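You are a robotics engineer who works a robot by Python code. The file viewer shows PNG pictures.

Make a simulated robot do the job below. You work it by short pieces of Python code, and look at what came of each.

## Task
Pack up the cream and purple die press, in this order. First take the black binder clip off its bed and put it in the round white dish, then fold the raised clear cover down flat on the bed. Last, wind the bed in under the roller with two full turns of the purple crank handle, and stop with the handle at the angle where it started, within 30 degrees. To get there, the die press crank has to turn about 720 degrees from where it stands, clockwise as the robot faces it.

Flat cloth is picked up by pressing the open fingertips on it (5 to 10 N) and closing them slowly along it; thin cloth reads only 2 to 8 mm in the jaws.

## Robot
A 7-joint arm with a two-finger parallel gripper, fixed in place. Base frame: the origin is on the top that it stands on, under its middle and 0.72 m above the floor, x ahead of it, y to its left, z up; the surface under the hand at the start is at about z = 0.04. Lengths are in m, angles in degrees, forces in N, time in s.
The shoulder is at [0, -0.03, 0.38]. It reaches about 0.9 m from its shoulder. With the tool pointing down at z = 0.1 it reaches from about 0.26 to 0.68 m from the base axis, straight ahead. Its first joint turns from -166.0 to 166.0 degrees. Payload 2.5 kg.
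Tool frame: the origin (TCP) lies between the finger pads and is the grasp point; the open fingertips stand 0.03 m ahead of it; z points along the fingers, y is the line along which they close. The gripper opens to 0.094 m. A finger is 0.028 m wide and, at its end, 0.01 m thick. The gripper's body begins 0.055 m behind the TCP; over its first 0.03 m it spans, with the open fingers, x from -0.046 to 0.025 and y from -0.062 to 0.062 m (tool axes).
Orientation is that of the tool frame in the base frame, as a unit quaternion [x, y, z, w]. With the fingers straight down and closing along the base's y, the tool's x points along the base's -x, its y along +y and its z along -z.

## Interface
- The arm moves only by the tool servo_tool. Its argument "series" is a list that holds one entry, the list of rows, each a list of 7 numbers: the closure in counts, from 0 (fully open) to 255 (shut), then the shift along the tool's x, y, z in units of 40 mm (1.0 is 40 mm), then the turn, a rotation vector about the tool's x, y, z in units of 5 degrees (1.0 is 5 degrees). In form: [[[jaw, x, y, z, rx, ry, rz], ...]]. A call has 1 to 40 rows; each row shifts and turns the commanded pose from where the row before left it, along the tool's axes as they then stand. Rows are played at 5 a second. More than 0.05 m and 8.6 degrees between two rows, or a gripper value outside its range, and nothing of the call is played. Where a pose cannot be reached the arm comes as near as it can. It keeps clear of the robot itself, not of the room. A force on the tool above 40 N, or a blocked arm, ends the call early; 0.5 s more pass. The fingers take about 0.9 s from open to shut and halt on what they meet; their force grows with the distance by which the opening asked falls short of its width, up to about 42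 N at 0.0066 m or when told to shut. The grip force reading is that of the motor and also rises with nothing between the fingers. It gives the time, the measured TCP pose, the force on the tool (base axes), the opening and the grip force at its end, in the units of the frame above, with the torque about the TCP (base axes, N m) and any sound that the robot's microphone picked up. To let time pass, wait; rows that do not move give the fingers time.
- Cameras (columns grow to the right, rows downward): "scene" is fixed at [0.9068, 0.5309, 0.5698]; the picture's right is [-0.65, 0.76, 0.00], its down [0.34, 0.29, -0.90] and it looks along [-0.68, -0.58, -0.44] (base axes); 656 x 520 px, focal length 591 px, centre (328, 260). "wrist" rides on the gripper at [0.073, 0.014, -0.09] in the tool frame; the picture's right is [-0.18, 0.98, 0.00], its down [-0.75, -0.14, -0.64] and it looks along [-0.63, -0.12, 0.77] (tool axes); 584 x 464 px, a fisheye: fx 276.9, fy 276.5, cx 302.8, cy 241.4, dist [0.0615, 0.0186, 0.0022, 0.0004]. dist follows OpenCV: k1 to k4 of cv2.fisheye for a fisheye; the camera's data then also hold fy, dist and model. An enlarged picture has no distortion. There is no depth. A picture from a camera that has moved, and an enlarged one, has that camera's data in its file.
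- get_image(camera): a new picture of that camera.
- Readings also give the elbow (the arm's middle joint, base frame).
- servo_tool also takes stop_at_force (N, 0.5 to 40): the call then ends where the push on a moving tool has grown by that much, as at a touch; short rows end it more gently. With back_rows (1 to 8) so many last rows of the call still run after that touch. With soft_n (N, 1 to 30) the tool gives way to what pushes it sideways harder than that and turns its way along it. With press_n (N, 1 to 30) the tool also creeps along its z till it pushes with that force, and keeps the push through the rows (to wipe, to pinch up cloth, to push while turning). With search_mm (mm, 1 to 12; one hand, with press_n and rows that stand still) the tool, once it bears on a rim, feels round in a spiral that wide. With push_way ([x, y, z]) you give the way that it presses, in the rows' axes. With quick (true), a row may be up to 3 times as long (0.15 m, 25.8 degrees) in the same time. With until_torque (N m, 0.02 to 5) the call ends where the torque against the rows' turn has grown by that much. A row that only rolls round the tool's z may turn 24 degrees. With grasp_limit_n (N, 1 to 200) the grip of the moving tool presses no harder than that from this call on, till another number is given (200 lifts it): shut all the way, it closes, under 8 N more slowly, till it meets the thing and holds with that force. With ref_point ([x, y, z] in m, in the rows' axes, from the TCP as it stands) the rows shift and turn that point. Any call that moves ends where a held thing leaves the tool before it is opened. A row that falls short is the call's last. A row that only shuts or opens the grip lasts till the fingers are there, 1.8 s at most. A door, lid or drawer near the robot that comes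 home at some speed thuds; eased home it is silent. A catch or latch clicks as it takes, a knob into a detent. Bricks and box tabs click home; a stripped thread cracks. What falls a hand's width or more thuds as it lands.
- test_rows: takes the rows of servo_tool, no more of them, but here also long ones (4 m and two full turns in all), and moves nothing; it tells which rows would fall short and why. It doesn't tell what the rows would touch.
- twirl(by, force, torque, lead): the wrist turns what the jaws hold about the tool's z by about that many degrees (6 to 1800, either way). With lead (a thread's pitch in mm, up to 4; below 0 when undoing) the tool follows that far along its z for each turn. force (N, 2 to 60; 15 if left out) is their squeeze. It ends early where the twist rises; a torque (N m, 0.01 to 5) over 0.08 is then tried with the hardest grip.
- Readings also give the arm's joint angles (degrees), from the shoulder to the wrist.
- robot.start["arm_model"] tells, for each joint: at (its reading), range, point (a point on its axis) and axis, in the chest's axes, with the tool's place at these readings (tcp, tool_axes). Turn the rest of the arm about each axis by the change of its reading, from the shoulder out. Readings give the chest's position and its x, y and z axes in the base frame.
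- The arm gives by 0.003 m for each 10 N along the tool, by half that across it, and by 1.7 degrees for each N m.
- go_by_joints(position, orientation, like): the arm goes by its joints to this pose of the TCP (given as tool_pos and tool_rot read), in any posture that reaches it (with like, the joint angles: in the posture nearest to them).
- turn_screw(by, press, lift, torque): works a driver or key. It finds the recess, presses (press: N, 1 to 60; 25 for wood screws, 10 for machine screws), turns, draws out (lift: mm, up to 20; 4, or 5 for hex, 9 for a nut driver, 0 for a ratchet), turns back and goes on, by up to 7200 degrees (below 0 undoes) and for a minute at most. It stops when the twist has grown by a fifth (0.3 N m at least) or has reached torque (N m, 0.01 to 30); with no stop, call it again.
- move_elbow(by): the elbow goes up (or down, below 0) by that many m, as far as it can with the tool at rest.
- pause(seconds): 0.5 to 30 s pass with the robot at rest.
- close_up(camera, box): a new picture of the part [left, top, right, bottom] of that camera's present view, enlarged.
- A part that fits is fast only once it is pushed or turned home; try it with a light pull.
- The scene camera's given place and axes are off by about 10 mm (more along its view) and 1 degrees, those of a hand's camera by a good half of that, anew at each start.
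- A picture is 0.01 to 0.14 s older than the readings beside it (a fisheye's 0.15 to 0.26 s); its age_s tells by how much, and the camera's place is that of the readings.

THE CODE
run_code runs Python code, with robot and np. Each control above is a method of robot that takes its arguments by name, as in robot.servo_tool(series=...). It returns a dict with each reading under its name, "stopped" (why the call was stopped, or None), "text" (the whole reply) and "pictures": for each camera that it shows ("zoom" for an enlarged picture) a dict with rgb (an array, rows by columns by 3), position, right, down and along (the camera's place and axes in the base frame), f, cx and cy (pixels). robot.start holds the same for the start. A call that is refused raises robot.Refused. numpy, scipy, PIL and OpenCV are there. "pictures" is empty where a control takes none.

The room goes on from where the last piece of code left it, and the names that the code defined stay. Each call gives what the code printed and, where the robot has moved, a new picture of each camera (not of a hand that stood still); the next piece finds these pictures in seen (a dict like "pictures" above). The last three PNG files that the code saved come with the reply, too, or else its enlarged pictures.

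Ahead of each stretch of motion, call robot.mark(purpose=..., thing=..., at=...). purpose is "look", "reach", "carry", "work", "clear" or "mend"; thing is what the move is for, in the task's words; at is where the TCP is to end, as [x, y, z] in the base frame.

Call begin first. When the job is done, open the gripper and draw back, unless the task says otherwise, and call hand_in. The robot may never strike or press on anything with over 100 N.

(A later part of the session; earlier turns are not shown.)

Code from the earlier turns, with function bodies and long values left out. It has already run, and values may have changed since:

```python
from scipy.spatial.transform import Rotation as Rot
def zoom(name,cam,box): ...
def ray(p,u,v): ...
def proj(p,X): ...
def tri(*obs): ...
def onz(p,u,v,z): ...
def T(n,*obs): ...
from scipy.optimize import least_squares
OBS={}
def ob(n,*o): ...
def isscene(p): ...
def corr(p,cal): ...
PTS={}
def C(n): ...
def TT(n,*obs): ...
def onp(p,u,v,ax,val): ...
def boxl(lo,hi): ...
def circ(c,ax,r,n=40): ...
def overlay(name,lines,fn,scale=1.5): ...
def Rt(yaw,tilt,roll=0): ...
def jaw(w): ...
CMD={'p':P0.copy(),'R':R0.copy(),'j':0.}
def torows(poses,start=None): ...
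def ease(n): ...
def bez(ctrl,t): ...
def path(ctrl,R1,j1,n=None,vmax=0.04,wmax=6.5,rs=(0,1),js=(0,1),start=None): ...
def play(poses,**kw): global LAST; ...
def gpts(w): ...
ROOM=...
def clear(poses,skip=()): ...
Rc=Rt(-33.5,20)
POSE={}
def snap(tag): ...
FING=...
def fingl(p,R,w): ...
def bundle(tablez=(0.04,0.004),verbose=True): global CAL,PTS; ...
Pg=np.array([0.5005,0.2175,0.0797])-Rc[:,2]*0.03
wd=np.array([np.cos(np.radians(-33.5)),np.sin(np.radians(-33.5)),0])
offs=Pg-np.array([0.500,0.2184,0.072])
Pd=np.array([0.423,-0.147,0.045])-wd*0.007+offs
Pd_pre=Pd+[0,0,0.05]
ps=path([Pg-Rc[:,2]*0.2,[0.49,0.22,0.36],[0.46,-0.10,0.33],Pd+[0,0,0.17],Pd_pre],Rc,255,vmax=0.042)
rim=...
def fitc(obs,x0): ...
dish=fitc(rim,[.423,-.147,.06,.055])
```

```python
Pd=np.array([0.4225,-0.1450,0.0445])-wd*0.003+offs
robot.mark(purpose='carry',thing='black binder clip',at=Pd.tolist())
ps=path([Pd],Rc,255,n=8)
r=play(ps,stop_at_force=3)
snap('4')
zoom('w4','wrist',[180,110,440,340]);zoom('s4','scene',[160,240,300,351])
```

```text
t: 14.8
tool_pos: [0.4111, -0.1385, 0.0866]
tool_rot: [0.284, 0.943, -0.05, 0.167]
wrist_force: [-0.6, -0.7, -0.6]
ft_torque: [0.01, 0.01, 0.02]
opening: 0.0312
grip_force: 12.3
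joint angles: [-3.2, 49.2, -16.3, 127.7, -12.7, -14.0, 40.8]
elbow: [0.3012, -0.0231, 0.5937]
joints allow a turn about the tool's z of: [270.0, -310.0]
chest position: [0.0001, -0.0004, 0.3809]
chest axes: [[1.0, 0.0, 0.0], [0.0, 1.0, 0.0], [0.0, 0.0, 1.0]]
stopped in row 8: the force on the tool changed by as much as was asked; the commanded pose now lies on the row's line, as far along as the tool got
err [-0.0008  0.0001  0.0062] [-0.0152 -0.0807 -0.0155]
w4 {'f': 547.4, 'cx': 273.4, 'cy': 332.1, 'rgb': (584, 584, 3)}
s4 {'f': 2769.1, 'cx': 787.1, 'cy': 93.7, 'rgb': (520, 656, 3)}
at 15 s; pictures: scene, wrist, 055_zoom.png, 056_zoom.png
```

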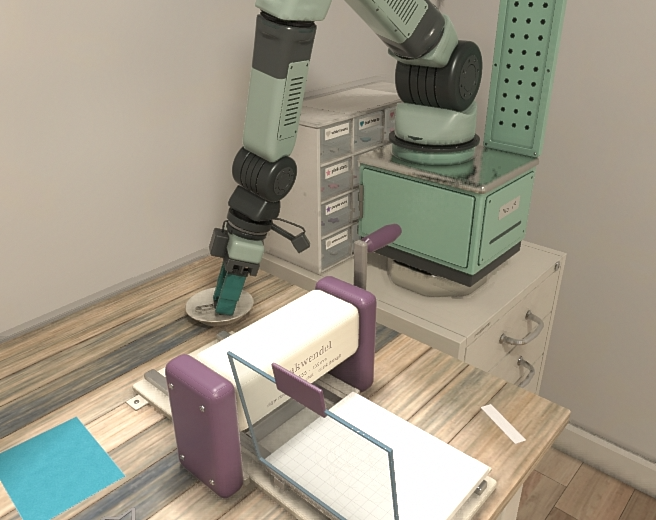

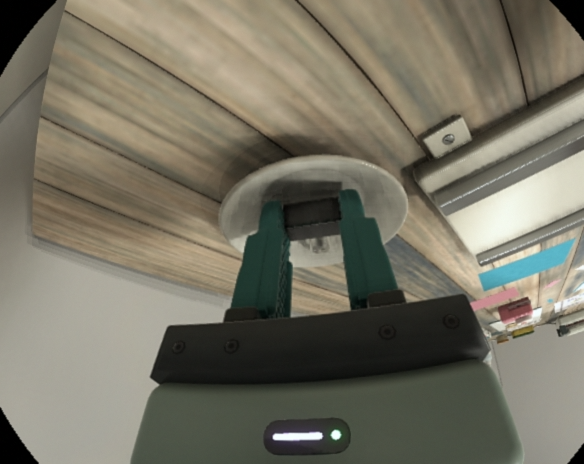

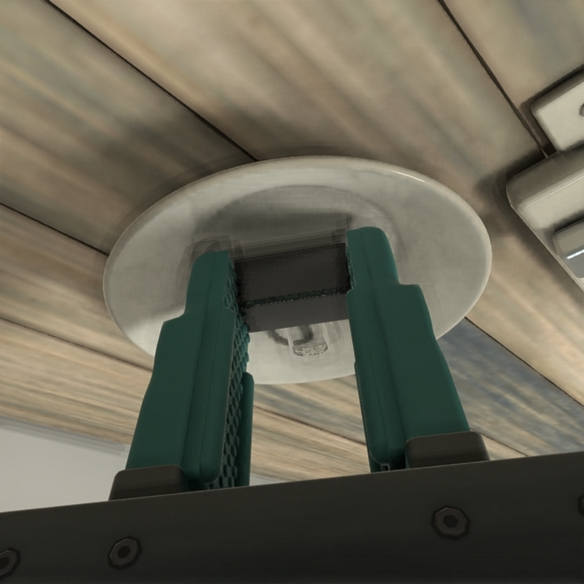

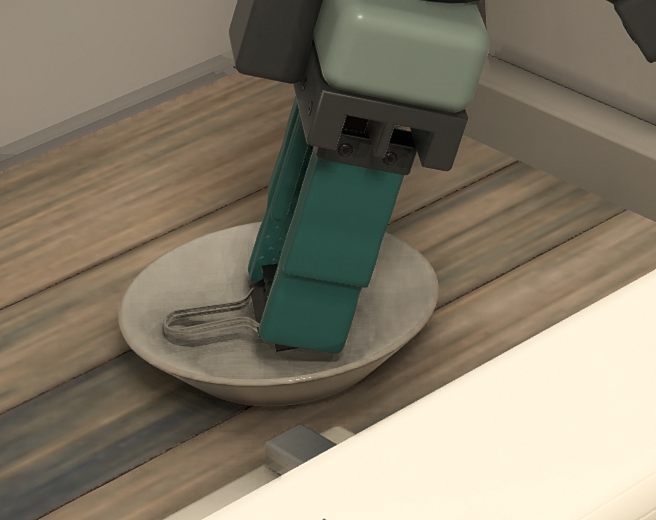

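```python
H=np.array([0.618,0.255,0.076])
Q0=np.array([0.647,0.255,0.2505])
def foldpose(a,tilt,Hh=None,Qq=None,d=0.024):
    Hh=H if Hh is None else Hh;Qq=Q0 if Qq is None else Qq
    q=Hh+Rot.from_euler('y',-a,degrees=True).apply(Qq-Hh);R=Rt(0,tilt)
    return q-R[:,2]*d,R
Pt,Rtab=foldpose(0,12)
Pt_pre=Pt-Rtab[:,2]*0.04
st=dict(CMD);st['j']=jaw(0.042)
ps=path([CMD['p']+[0,0,0.16],[0.45,-0.08,0.34],[0.58,0.22,0.36],Pt_pre],Rtab,jaw(0.078),vmax=0.043,rs=(0.1,0.9),js=(0.15,0.7),start=st)
print(len(ps),Pt,Pt_pre,clear(ps))
print(robot.test_rows(series=[torows(ps)])['text'])
fl=[(Pt_pre,Rtab,0)]+[(*foldpose(a,12+28*a/100),0) for a in np.linspace(0,100,11)]
print(robot.test_rows(series=[torows(ps+fl[1:])])['text'])
print(clear(fl,skip=('cover',)),fl[-1][0])
```

```text
22 [0.642 0.255 0.274] [0.6337 0.255  0.3131] {'cheek1': (0.1002, 'fing', 9), 'housing': (0.0951, 'fing', 10), 'cheek2': (0.1037, 'fing', 21), 'arm': (0.1016, 'cam', 9), 'handle': (0.0987, 'cam', 9), 'cover': (0.0208, 'fing', 21), 'table': (0.0169, 'fing', 0)}
every row is in reach
every row is in reach
{'cheek1': (0.036, 'back', 11), 'housing': (0.0452, 'body', 11), 'cheek2': (0.0666, 'fing', 1), 'arm': (0.07, 'back', 8), 'handle': (0.068, 'back', 8), 'table': (0.0207, 'fing', 11)} [0.4257 0.255  0.0926]
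at 15 s; pictures: scene, wrist
```

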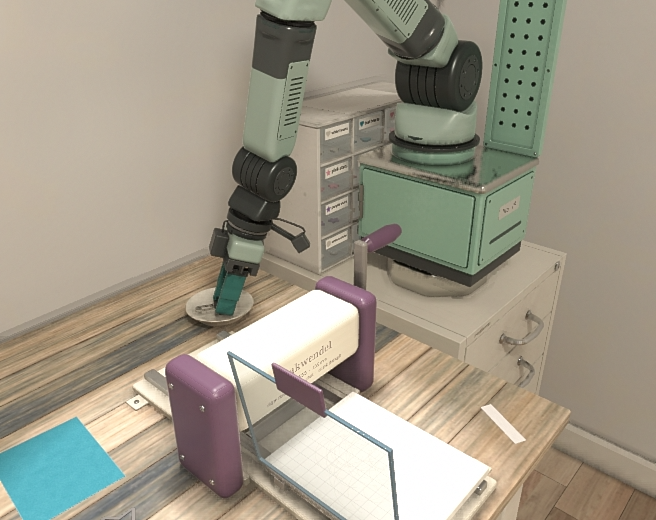

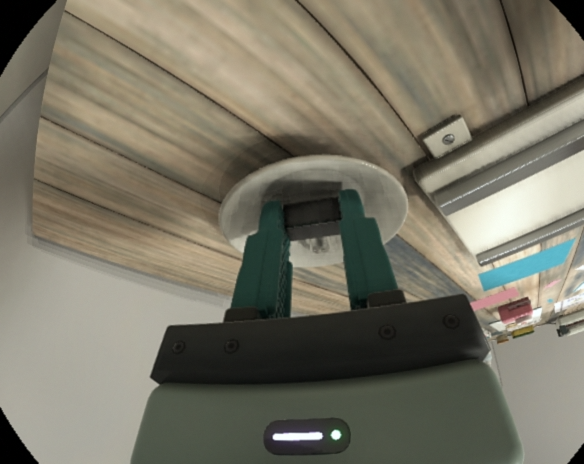

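```python
robot.mark(purpose='clear',thing='black binder clip',at=CMD['p'].tolist())
r=play([(CMD['p'].copy(),CMD['R'],jaw(0.042))])
if r['opening']>0.038:
    robot.mark(purpose='reach',thing='clear cover',at=Pt.tolist())
    r=play(ps)
snap('5')
zoom('w5','wrist',[170,20,470,320]);zoom('s5','scene',[210,270,430,445]);zoom('s5d','scene',[160,260,290,363])
```

```text
t: 15.4
tool_pos: [0.4112, -0.1385, 0.0866]
tool_rot: [0.284, 0.943, -0.05, 0.167]
wrist_force: [0.5, 0.8, 0.9]
mean force: [0.03, 0.19, 0.06]
ft_torque: [0.04, 0.0, 0.02]
opening: 0.0422
grip_force: 0.0
joint angles: [-3.2, 49.2, -16.3, 127.6, -12.8, -14.0, 40.9]
elbow: [0.3012, -0.0231, 0.5937]
joints allow a turn about the tool's z of: [270.0, -310.0]
chest position: [0.0001, -0.0004, 0.3809]
chest axes: [[1.0, 0.0, 0.0], [0.0, 1.0, 0.0], [0.0, 0.0, 1.0]]
err [0.0001 0.     0.    ] [0. 0. 0.]
t: 20.2
tool_pos: [0.6328, 0.2548, 0.3112]
tool_rot: [0.001, 0.995, -0.001, 0.104]
wrist_force: [0.2, 0.7, -0.9]
ft_torque: [-0.02, 0.01, 0.01]
opening: 0.078
grip_force: 0.0
joint angles: [-23.6, 58.6, 6.3, 42.8, -11.6, 68.3, 29.8]
elbow: [0.3001, 0.1057, 0.5389]
joints allow a turn about the tool's z of: [150.0, -210.0]
chest position: [0.0001, -0.0004, 0.3809]
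chest axes: [[1.0, 0.0, 0.0], [0.0, 1.0, 0.0], [0.0, 0.0, 1.0]]
err [-0.0009 -0.0002 -0.0019] [-0.1019  0.0659 -0.1259]
w5 {'f': 405.1, 'cx': 251.9, 'cy': 446.6, 'rgb': (584, 584, 3)}
s5 {'f': 1756.4, 'cx': 351.8, 'cy': -29.7, 'rgb': (520, 656, 3)}
s5d {'f': 2982.8, 'cx': 847.8, 'cy': 0.1, 'rgb': (520, 656, 3)}
at 20 s; pictures: scene, wrist, 065_zoom.png, 066_zoom.png, 067_zoom.png
```

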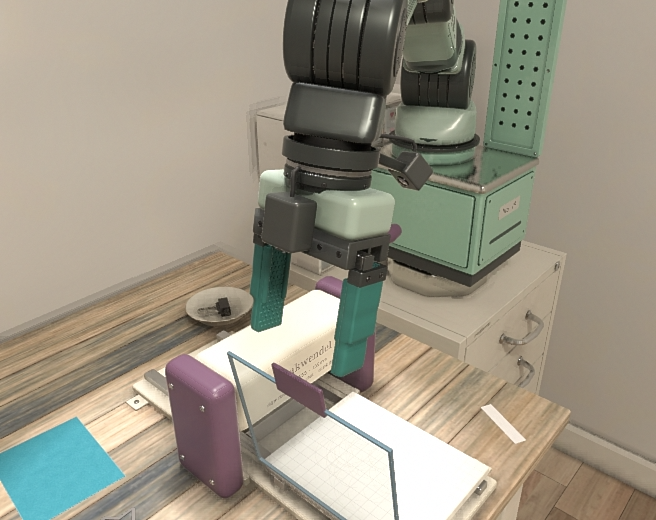

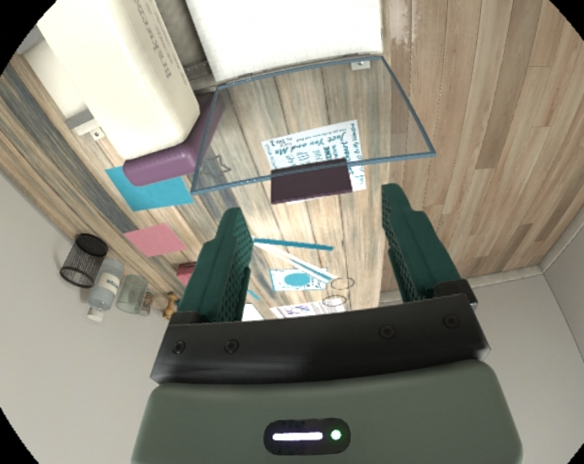

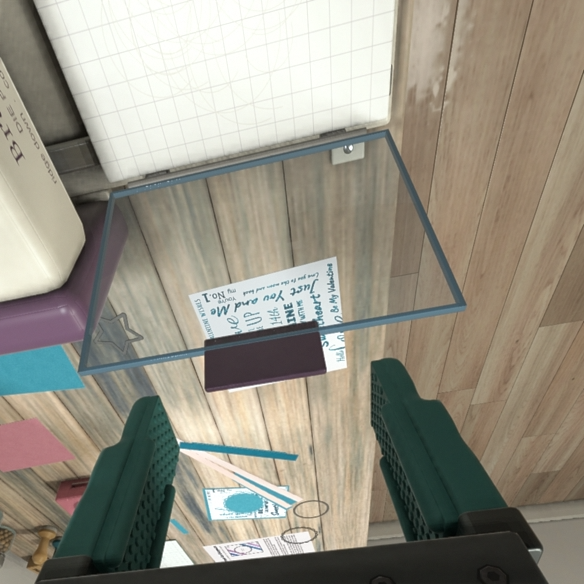

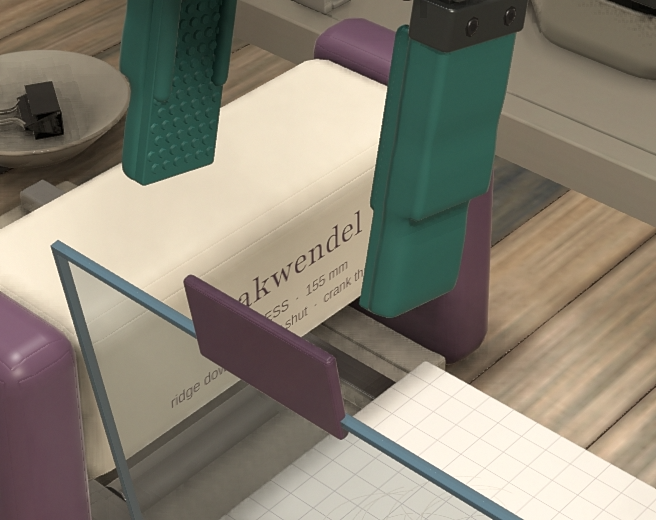

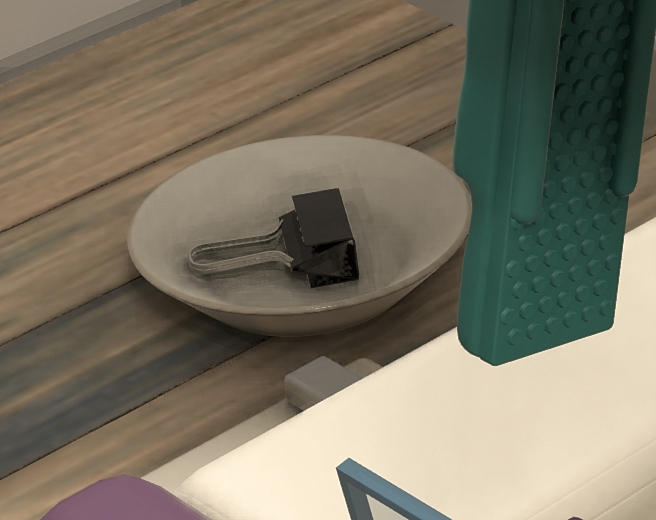

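```python
zoom('w5_tab','wrist',[255,130,375,230]);zoom('w5_h','wrist',[195,20,400,130]);zoom('s5_h','scene',[235,435,345,520])
```

```text
w5_tab {'f': 1270.3, 'cx': 230.8, 'cy': 590.6, 'rgb': (584, 584, 3)}
w5_h {'f': 626.6, 'cx': 308.4, 'cy': 741.0, 'rgb': (584, 584, 3)}
s5_h {'f': 3525.1, 'cx': 554.6, 'cy': -1030.5, 'rgb': (520, 656, 3)}
at 20 s; pictures: 069_zoom.png, 070_zoom.png, 071_zoom.png
```

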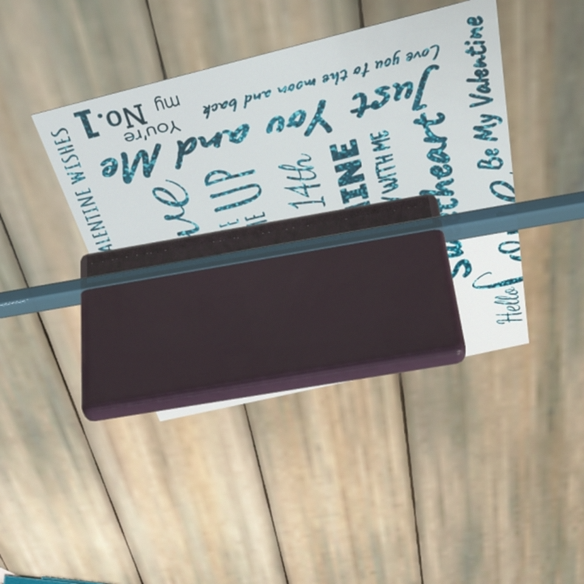

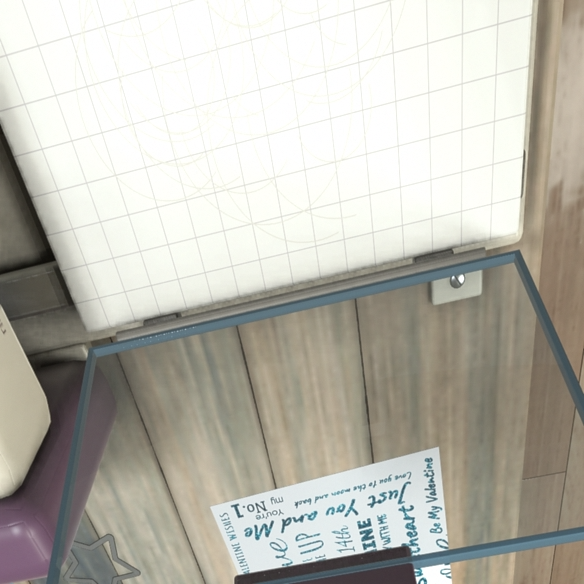

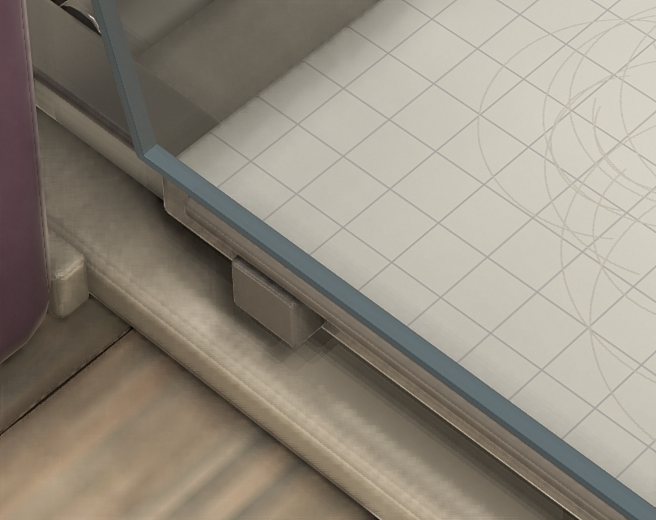

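```python
p5,R5,o5=POSE['5']
ob('cov_t1',('w5',83,371));ob('cov_t2',('w5',463,305));ob('cov_b1',('w5_h',93,351));ob('cov_b2',('w5_h',517,256))
ob('bed3',('w5_h',88,333));ob('bed4',('w5_h',521,236))
ob('tab1',('w5_tab',87,414));ob('tab2',('w5_tab',461,355))
FING+=[('s5',p5,R5,(1,-1),o5/2,214,163),('s5',p5,R5,(-1,-1),o5/2,143,185)]
ob('pin1',('s5_h',188,203),('w5_h',117,334))
bundle()
TT('pin2',('w5_h',485,250),('w1_cov',200,130))
TT('tab bot +y',('s5',343,437),('w5_tab',437,196))
TT('tab bot -y',('s5',202,355),('w5_tab',82,255))
```

```text
cost 50.055956953664904 scene [-0.0103  0.0138 -0.0017] [-0.7647 -1.0353 -0.3923] wrist [-0.0059 -0.0065 -0.0179] [ 0.2246 -0.0945 -0.1971] tz,fw,fl,fo [0.039  0.0137 0.0311 0.0011]
cov_t1 [0.6454 0.1625 0.2341] [('s_cover', [1.0, 2.0]), ('w_cover', [0.0, 1.0]), ('w5', [-3.0, 1.0])]
cov_t2 [0.6453 0.3472 0.2341] [('s_cover', [1.0, -0.0]), ('w_cover', [1.0, 1.0]), ('w1_cov', [-4.0, -0.0]), ('w5', [4.0, 0.0])]
cov_b1 [0.6186 0.1633 0.0816] [('s_cover', [-3.0, -2.0]), ('w_cover', [-0.0, 0.0]), ('w1_hinge', [2.0, -1.0]), ('w5_h', [-1.0, -2.0])]
tab1 [0.6502 0.2271 0.2565] [('s_cover', [-1.0, -0.0]), ('w_cover', [0.0, 1.0]), ('w5_tab', [0.0, -1.0])]
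tab2 [0.6494 0.2812 0.2576] [('s_cover', [-2.0, -1.0]), ('w_cover', [-1.0, 0.0]), ('w5_tab', [1.0, -1.0])]
bed1 [0.4587 0.1609 0.0717] [('s_clip', [1.0, -0.0]), ('w_clip', [-0.0, 3.0]), ('w1_clip', [-1.0, -1.0])]
bed2 [0.4586 0.3505 0.0716] [('s_bed', [3.0, 3.0]), ('w0', [1.0, -2.0]), ('w1_bed', [-1.0, 0.0])]
clipA [0.4864 0.209  0.0885] [('s_clip', [1.0, -1.0]), ('w_clip', [0.0, 2.0]), ('w1_clip', [-1.0, -1.0])]
clipB [0.5043 0.2355 0.0885] [('s_clip', [-1.0, -2.0]), ('w_clip', [-0.0, 1.0]), ('w1_clip', [0.0, -1.0])]
clipC [0.5027 0.237  0.0728] [('s_clip', [2.0, 1.0]), ('w_clip', [-1.0, -1.0]), ('w1_clip', [0.0, 1.0])]
armtop [0.3854 0.1101 0.237 ] [('s_crank', [0.0, 2.0]), ('w_crank', [-1.0, -1.0]), ('w1_crank', [1.0, 1.0])]
T_p1 [0.3427 0.2806 0.039 ] [('s_tc2', [-0.0, 0.0]), ('w_tc2', [0.0, -0.0])]
T_p2 [0.3288 0.2877 0.0391] [('s_tc2', [-1.0, 1.0]), ('w_tc2', [0.0, -1.0])]
T_p3 [0.3594 0.3501 0.039 ] [('s_tc2', [-1.0, 0.0]), ('w_tc2', [0.0, -0.0])]
T_p4 [0.3736 0.3435 0.0391] [('s_tc2', [-1.0, 1.0]), ('w_tc2', [-0.0, -1.0])]
T_c2 [0.2713 0.3698 0.0388] [('s_tc2', [-1.0, -1.0]), ('w_tc2', [1.0, -0.0])]
T_e1 [0.2718 0.2827 0.0388] [('s_tc2', [0.0, -1.0]), ('w_tc2', [0.0, 0.0])]
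T_c1 [ 0.271  -0.3323  0.039 ] [('s_tc1', [1.0, 1.0]), ('w_tc1', [-0.0, 0.0])]
T_e2 [ 0.2712 -0.2457  0.0388] [('s_tc1', [1.0, -2.0]), ('w_tc1', [0.0, 0.0])]
T_e3 [ 0.2713 -0.1879  0.0389] [('s_tc1', [-1.0, -1.0]), ('w_tc1', [0.0, -0.0])]
clipD [0.485  0.2105 0.0724] [('w_clip', [-1.0, -2.0]), ('w1_clip', [1.0, 1.0])]
clipE [0.499  0.2007 0.0867] [('s_clip', [0.0, 0.0]), ('w1_clip', [-0.0, 0.0])]
clipF [0.517  0.2272 0.0867] [('s_clip', [0.0, 0.0]), ('w1_clip', [-0.0, 0.0])]
bed3 [0.6153 0.1599 0.0709] [('w1_hinge', [0.0, 1.0]), ('w_cover', [4.0, -1.0]), ('w5_h', [-2.0, 0.0])]
bed4 [0.6162 0.3504 0.071 ] [('w1_cov', [0.0, 2.0]), ('w_cover', [0.0, 0.0]), ('w5_h', [0.0, -1.0])]
cov_b2 [0.6203 0.3476 0.0803] [('w1_cov', [-2.0, -0.0]), ('w_cover', [0.0, 1.0]), ('w5_h', [2.0, -0.0])]
screw [0.4381 0.3305 0.0415] [('w1_bed', [0.0, 0.0]), ('w_tc2', [-0.0, -2.0])]
pin1 [0.6176 0.173  0.0747] [('s5_h', [4.0, 2.0]), ('w5_h', [-2.0, 2.0])]
[('s_fing', [-2.0, -3.0]), ('s_fing', [-2.0, -0.0]), ('s_fing', [-2.0, -0.0]), ('w_fL', [-10.0, -6.0]), ('w_fL', [-8.0, -3.0]), ('w_fR', [-1.0, -8.0]), ('w_fR', [-2.0, -13.0]), ('w1_clip', [13.0, -0.0]), ('w1_hinge', [-26.0, 7.0]), ('s1_fing', [-2.0, -1.0]), ('s1_fing', [-3.0, -3.0]), ('s5', [1.0, -2.0]), ('s5', [3.0, -1.0])]
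pin2 [0.6167 0.3346 0.0769] [0. 0.]
tab bot +y [0.6451 0.2817 0.227 ] [0.0004 0.0004]
tab bot -y [0.6454 0.2264 0.2255] [0.0001 0.0001]
at 20 s; pictures: none, as the robot has not moved
```

```python
H=np.array([0.618,0.2543,0.075]);Q0=np.array([0.6488,0.2543,0.2505])
Pt,Rtab=foldpose(0,12)
Ptc=Pt+[0.0005,0,0.0012]
robot.mark(purpose='reach',thing='clear cover',at=Pt.tolist())
r=play(path([Ptc],Rtab,jaw(0.072),n=5))
if not r['stopped']:
    r=play([(Ptc,Rtab,255)],grasp_limit_n=10)
snap('6')
zoom('w6','wrist',[210,130,430,300]);zoom('s6','scene',[240,320,390,440])
```

```text
t: 21.8
tool_pos: [0.6448, 0.2552, 0.2734]
tool_rot: [0.002, 0.995, -0.001, 0.103]
wrist_force: [0.7, 1.2, 0.0]
ft_torque: [-0.01, -0.02, -0.03]
opening: 0.0722
grip_force: 0.1
joint angles: [-23.3, 62.9, 6.1, 40.7, -11.6, 66.1, 29.5]
elbow: [0.3125, 0.109, 0.5105]
joints allow a turn about the tool's z of: [150.0, -210.0]
chest position: [0.0001, -0.0004, 0.3809]
chest axes: [[1.0, 0.0, 0.0], [0.0, 1.0, 0.0], [0.0, 0.0, 1.0]]
err [ 0.0005  0.0009 -0.0018] [-0.09    0.1799 -0.2398]
t: 23.4
tool_pos: [0.6447, 0.2555, 0.2734]
tool_rot: [0.002, 0.995, 0.0, 0.103]
wrist_force: [0.3, 1.0, 0.4]
mean force: [-0.24, 0.11, 0.24]
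ft_torque: [0.04, -0.01, 0.01]
opening: 0.0561
grip_force: 7.3
joint angles: [-23.3, 62.9, 6.1, 40.7, -11.6, 66.1, 29.5]
elbow: [0.3125, 0.109, 0.5105]
joints allow a turn about the tool's z of: [150.0, -210.0]
chest position: [0.0001, -0.0004, 0.3809]
chest axes: [[1.0, 0.0, 0.0], [0.0, 1.0, 0.0], [0.0, 0.0, 1.0]]
err [ 0.0004  0.0012 -0.0018] [ 0.0239  0.1799 -0.2279]
w6 {'f': 669.7, 'cx': 242.2, 'cy': 365.5, 'rgb': (584, 584, 3)}
s6 {'f': 2561.4, 'cx': 384.3, 'cy': -260.0, 'rgb': (520, 656, 3)}
at 23 s; pictures: scene, wrist, 076_zoom.png, 077_zoom.png
```

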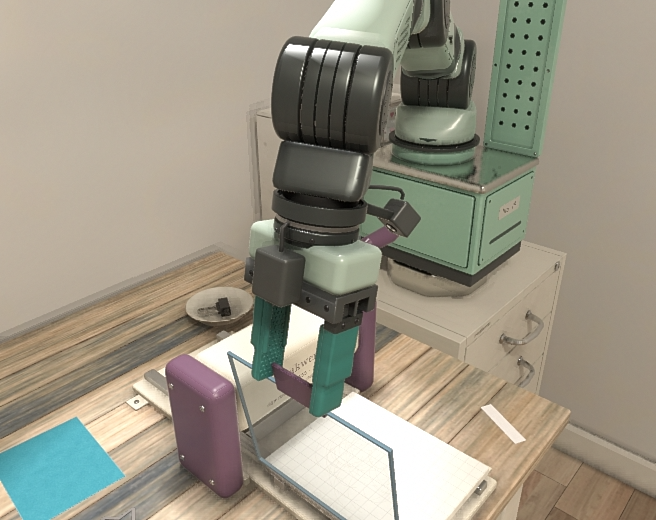

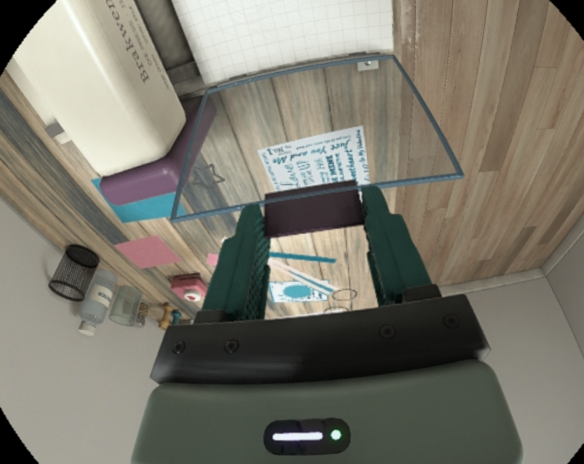

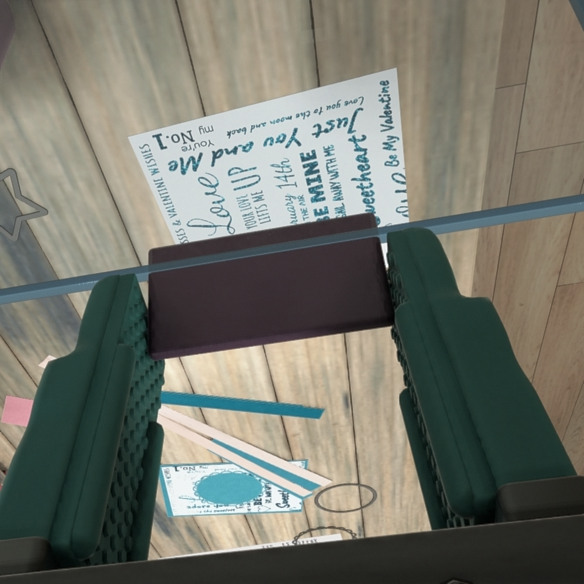

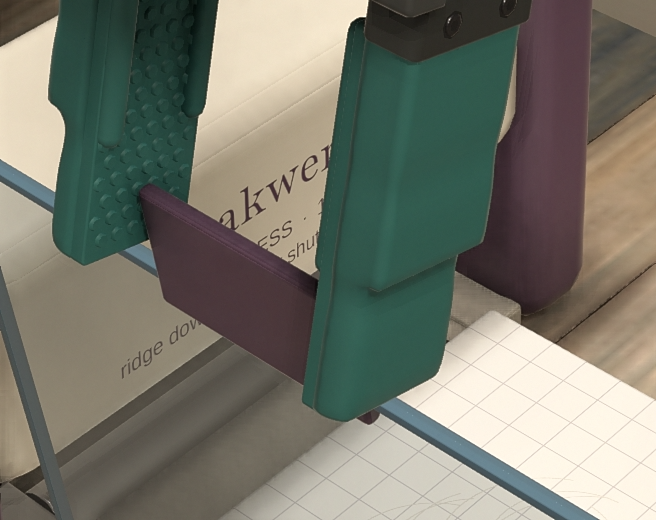

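```python
def fp(a):
    p,R=foldpose(a,12+28*a/100);return p+np.array([0.0005,0,0.0012])*(1-a/100),R,255
ps=[fp(94*e) for e in ease(20)]
robot.mark(purpose='work',thing='clear cover',at=fp(100)[0].tolist())
r=play(ps)
snap('7')
zoom('w7','wrist',[190,110,450,330]);zoom('s7','scene',[230,330,500,520])
```

```text
t: 27.7
tool_pos: [0.4276, 0.2546, 0.1133]
tool_rot: [0.001, 0.943, 0.001, 0.331]
wrist_force: [7.0, 0.6, -0.7]
ft_torque: [-0.01, -0.13, 0.04]
opening: 0.056
grip_force: 7.3
joint angles: [-77.4, 62.2, -42.1, 116.7, -13.8, -13.2, 75.8]
elbow: [0.0986, 0.2914, 0.5237]
joints allow a turn about the tool's z of: [260.0, -260.0]
chest position: [0.0001, -0.0004, 0.3809]
chest axes: [[1.0, 0.0, 0.0], [0.0, 1.0, 0.0], [0.0, 0.0, 1.0]]
err [0.0017 0.0003 0.0009] [ 0.1459 -0.3629 -0.0707]
w7 {'f': 545.8, 'cx': 248.3, 'cy': 344.2, 'rgb': (584, 584, 3)}
s7 {'f': 1436.1, 'cx': 238.1, 'cy': -111.7, 'rgb': (520, 656, 3)}
at 28 s; pictures: scene, wrist, 082_zoom.png, 083_zoom.png
```

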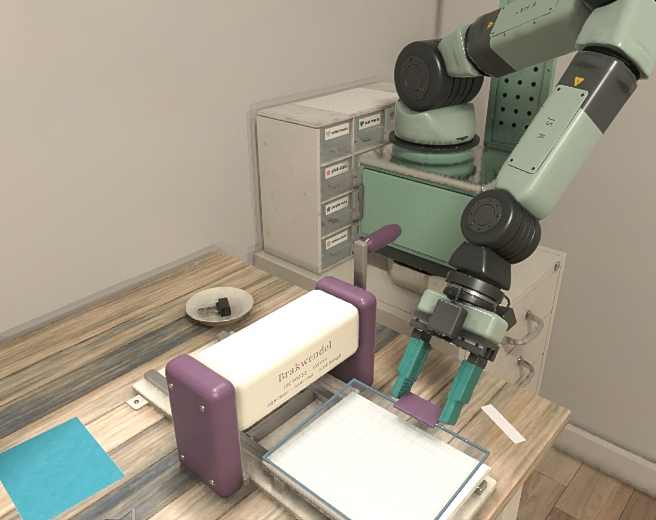

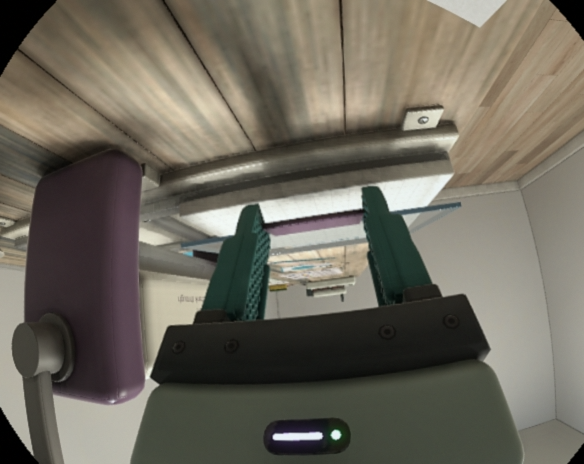

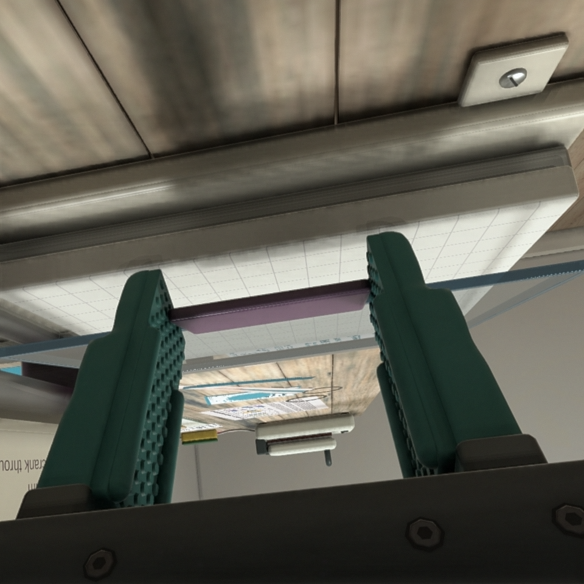

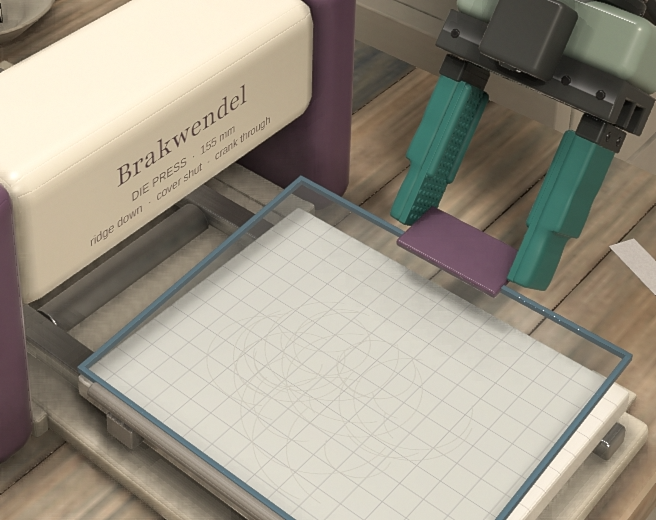

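```python
print(onp(C('s7'),301,179,1,0.1625),onp(C('s7'),630,355,1,0.3472))
print(onp(C('W7'),461,205,1,0.349),onp(C('W7'),181,245,1,0.161))
print(onp(C('s7'),437,210,1,0.2265))
zoom('w7_hub','wrist',[0,290,110,420])
print(fp(100)[0],fp(94)[0])
```

```text
[0.4594 0.1625 0.0916] [0.4592 0.3472 0.0927]
[0.4624 0.349  0.0907] [0.4604 0.161  0.09  ]
[0.4303 0.2265 0.0885]
w7_hub {'f': 300.9, 'cx': 645.1, 'cy': -61.5, 'rgb': (584, 584, 3)}
[0.4244 0.2543 0.0932] [0.4259 0.2543 0.1124]
at 28 s; pictures: 085_zoom.png
```

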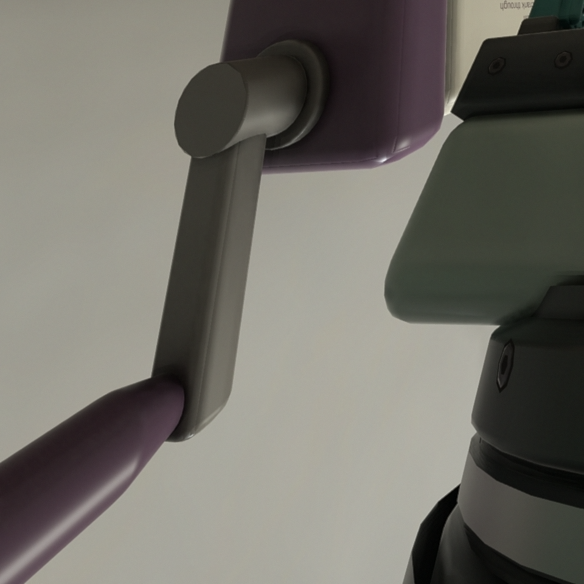

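```python
ps=[]
for e in ease(6):
    p,R,j=fp(94+6.3*e);ps.append((p+[0.002*min(1,2*e),0,0],R,j))
r=play(ps,stop_at_force=6)
snap('8')
zoom('w8','wrist',[170,110,480,330]);zoom('s8','scene',[240,350,500,520]);zoom('w8_hub','wrist',[0,300,120,450])
```

```text
t: 29.4
tool_pos: [0.4278, 0.2546, 0.0968]
tool_rot: [0.001, 0.941, 0.001, 0.339]
wrist_force: [-0.3, -0.8, -0.3]
ft_torque: [0.04, -0.08, 0.0]
opening: 0.0559
grip_force: 7.3
joint angles: [-78.4, 65.5, -42.6, 116.2, -11.4, -14.9, 76.1]
elbow: [0.0922, 0.3026, 0.5099]
joints allow a turn about the tool's z of: [260.0, -230.0]
chest position: [0.0001, -0.0004, 0.3809]
chest axes: [[1.0, 0.0, 0.0], [0.0, 1.0, 0.0], [0.0, 0.0, 1.0]]
heard: thud
stopped in row 6: the force on the tool changed by as much as was asked; the commanded pose now lies on the row's line, as far along as the tool got
err [0.0014 0.0003 0.0045] [ 0.1469  0.4604 -0.0684]
w8 {'f': 443.8, 'cx': 242.1, 'cy': 336.2, 'rgb': (584, 584, 3)}
s8 {'f': 1491.4, 'cx': 222.0, 'cy': -136.0, 'rgb': (520, 656, 3)}
w8_hub {'f': 307.1, 'cx': 658.4, 'cy': -74.8, 'rgb': (584, 584, 3)}
at 29 s; pictures: scene, wrist, 089_zoom.png, 090_zoom.png, 091_zoom.png
```

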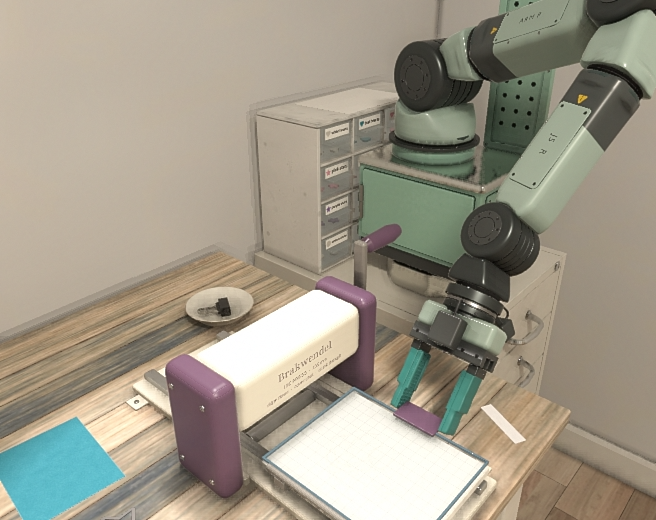

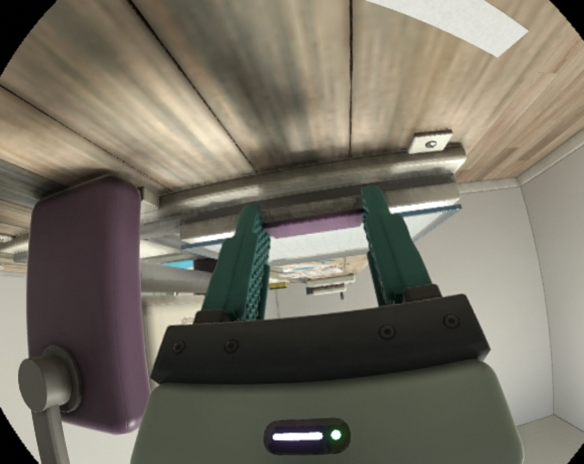

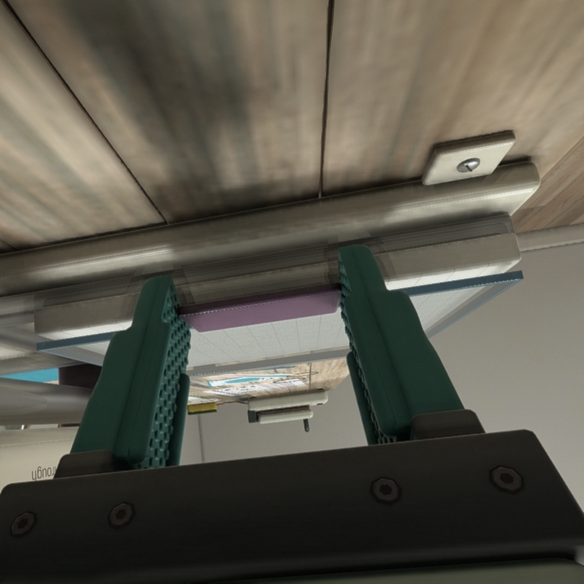

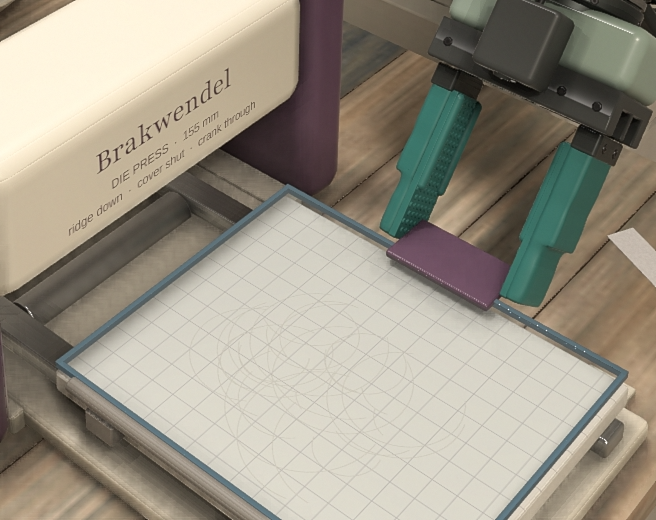

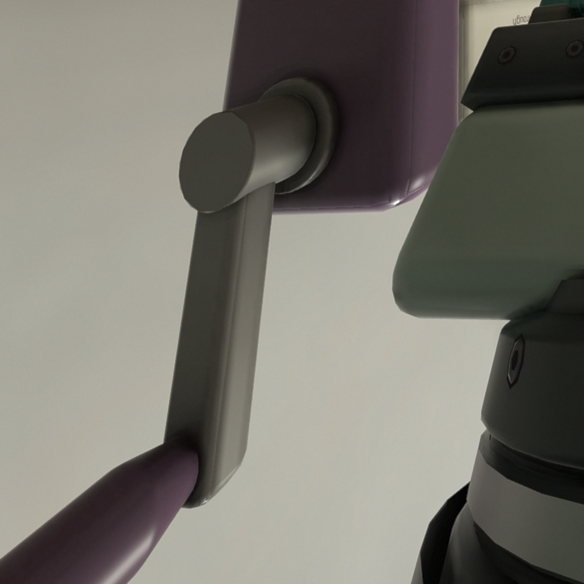

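```python
ob('hub',('w7_hub',211,110),('w8_hub',217,162),('w_crank',308,285),('w1_crank',371,142))
ob('hroot',('w7_hub',166,405),('w8_hub',180,472),('w1_crank',257,382))
ob('hend',('s_crank',452,92),('w_crank',143,72))
bundle(verbose=False)
for n in('hub','hroot','hend','armtop'):print(n,PTS[n],[(a,np.round(proj(C(a),PTS[n])-[u,v])) for a,u,v in OBS[n]])
hb=PTS['hub'];hz=0.2305;hy=0.110
ML=circ(hb,0,0.012)+circ((0.369,hy,hz),0,0.0115)+circ((0.328,hy,hz),0,0.0115)+circ((0.307,hy,hz),0,0.008)+boxl((0.381,hy-0.008,hb[2]),(0.389,hy+0.008,0.239))
overlay('w8_hub',ML,'a.png');overlay('s_crank',ML,'b.png');overlay('w_crank',ML,'c.png')
print(onp(C('s8'),289,187,1,0.1625),onp(C('s8'),625,374,1,0.3472))
```

```text
cost 79.98084018443495 scene [-0.0084  0.0137 -0.0032] [-0.7408 -1.221  -0.3842] wrist [-0.0042 -0.0056 -0.0181] [ 0.1617 -0.1557 -0.3724] tz,fw,fl,fo [0.0399 0.0134 0.0305 0.0011]
hub [0.3805 0.1115 0.156 ] [('w7_hub', array([1., 8.])), ('w8_hub', array([-0., -1.])), ('w_crank', array([-2., -1.])), ('w1_crank', array([ 2., -2.]))]
hroot [0.3816 0.1112 0.23  ] [('w7_hub', array([2., 8.])), ('w8_hub', array([-3., -0.])), ('w1_crank', array([ 5., -2.]))]
hend [0.3093 0.1108 0.2302] [('s_crank', array([1., 0.])), ('w_crank', array([-0.,  0.]))]
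armtop [0.3867 0.1109 0.2385] [('s_crank', array([1., 1.])), ('w_crank', array([-1., -0.])), ('w1_crank', array([1., 1.]))]
[0.4583 0.1625 0.078 ] [0.4588 0.3472 0.078 ]
at 29 s; pictures: a.png, b.png, c.png
```

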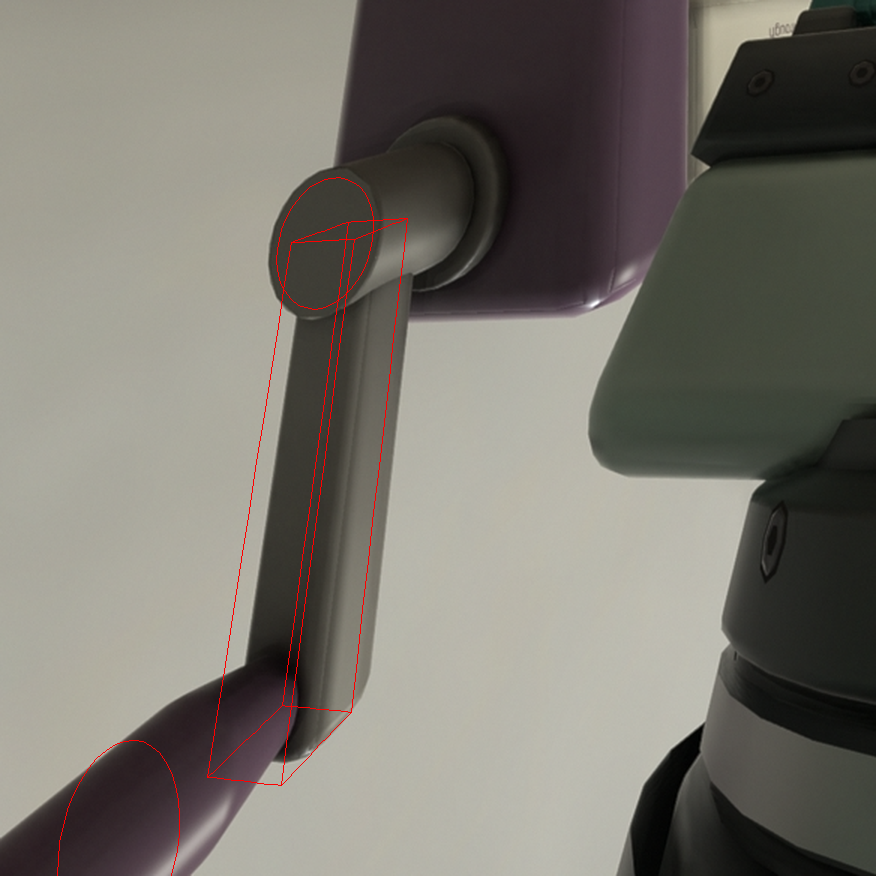

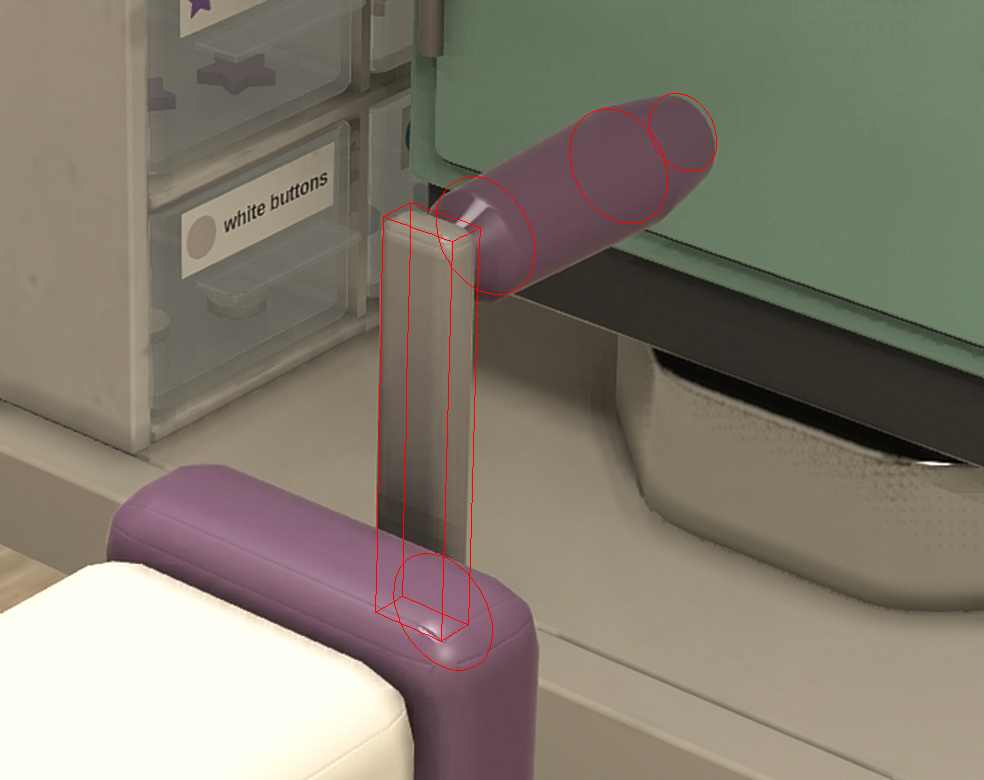

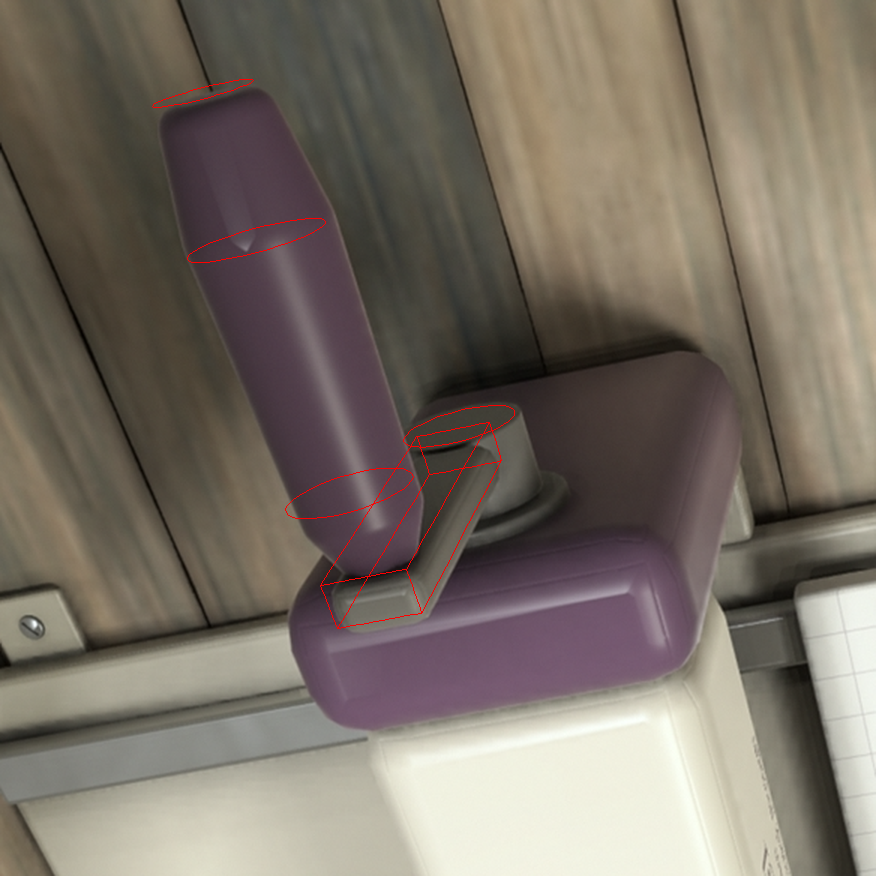

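```python
OBS['hub']=[o for o in OBS['hub'] if o[0]!='w7_hub'];OBS['hroot']=[o for o in OBS['hroot'] if o[0]!='w7_hub']
bundle(verbose=False)
for n in('hub','hroot','hend','armtop'):print(n,PTS[n])
HUB=np.array([0.1110,0.1555]);RAD=0.075
def cp(a,tilt=22,xc=0.346,d=0.012):
    a=np.radians(a);R=Rt(0,tilt)
    return np.array([xc,HUB[0]-RAD*np.sin(a),HUB[1]+RAD*np.cos(a)])-R[:,2]*d,R
ROOM['hub']=((0.379,0.097,0.141),(0.40,0.125,0.17))
for tilt in(12,17,22,27):
    Ph,Rh=cp(0,tilt)
    st=dict(CMD);st['j']=jaw(.07)
    ps=path([CMD['p']+[-0.04,0,0.09],[0.36,0.25,0.33],Ph-Rh[:,2]*0.13+[0,0.02,0],Ph-Rh[:,2]*0.045],Rh,jaw(.055),start=st,vmax=0.043)
    circle=[(*cp(a,tilt),jaw(.023)) for a in range(0,361,15)]
    t=robot.test_rows(series=[torows((ps[1::2]+circle)[:40])])['text']
    print(tilt,len(ps),t,clear(ps,skip=('cover',)),clear(circle,skip=('cover','handle','arm')))
```

```text
cost 59.954399347922475 scene [-0.0084  0.0136 -0.0032] [-0.7428 -1.21   -0.3877] wrist [-0.0042 -0.0055 -0.0182] [ 0.1654 -0.1497 -0.3617] tz,fw,fl,fo [0.0401 0.0134 0.0304 0.0011]
hub [0.3805 0.1119 0.1567]
hroot [0.3813 0.1125 0.2303]
hend [0.3092 0.1109 0.2304]
armtop [0.3867 0.1109 0.2386]
12 13 every row is in reach {'cheek1': (0.0355, 'back', 0), 'housing': (0.0446, 'body', 0), 'cheek2': (0.1779, 'fing', 0), 'arm': (0.0348, 'fing', 12), 'handle': (0.0179, 'fing', 12), 'table': (0.0296, 'fing', 0), 'hub': (0.0645, 'back', 0)} {'cheek1': (0.0219, 'body', 9), 'housing': (0.0529, 'body', 9), 'cheek2': (0.2479, 'body', 9), 'table': (0.02, 'fing', 12), 'hub': (0.0019, 'body', 10)}
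17 13 every row is in reach {'cheek1': (0.0355, 'back', 0), 'housing': (0.0446, 'body', 0), 'cheek2': (0.1779, 'fing', 0), 'arm': (0.037, 'fing', 12), 'handle': (0.0171, 'fing', 12), 'table': (0.0296, 'fing', 0), 'hub': (0.0645, 'back', 0)} {'cheek1': (0.0286, 'body', 15), 'housing': (0.0596, 'body', 15), 'cheek2': (0.2546, 'body', 15), 'table': (0.0192, 'fing', 12), 'hub': (0.0086, 'body', 14)}
22 13 every row is in reach {'cheek1': (0.0355, 'back', 0), 'housing': (0.0446, 'body', 0), 'cheek2': (0.1779, 'fing', 0), 'arm': (0.0391, 'fing', 12), 'handle': (0.0164, 'fing', 12), 'table': (0.0297, 'fing', 0), 'hub': (0.0645, 'back', 0)} {'cheek1': (0.0333, 'fing', 20), 'housing': (0.0644, 'fing', 4), 'cheek2': (0.2593, 'fing', 20), 'table': (0.0186, 'fing', 12), 'hub': (0.0154, 'body', 10)}
27 13 would fall short: row 10, 11, 12, 13, 14, 15 (row 10: joint 4 at its end (1 is at the shoulder); short by 0.021 m and 0.0 degrees; another posture of the arm reaches the last pose) {'cheek1': (0.0355, 'back', 0), 'housing': (0.0446, 'body', 0), 'cheek2': (0.1779, 'fing', 0), 'arm': (0.0413, 'fing', 12), 'handle': (0.0158, 'fing', 12), 'table': (0.0297, 'fing', 0), 'hub': (0.0645, 'back', 0)} {'cheek1': (0.0324, 'fing', 20), 'housing': (0.0635, 'fing', 8), 'cheek2': (0.2584, 'fing', 20), 'table': (0.0181, 'fing', 12), 'hub': (0.0224, 'body', 11)}
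at 29 s; pictures: scene, wrist
```

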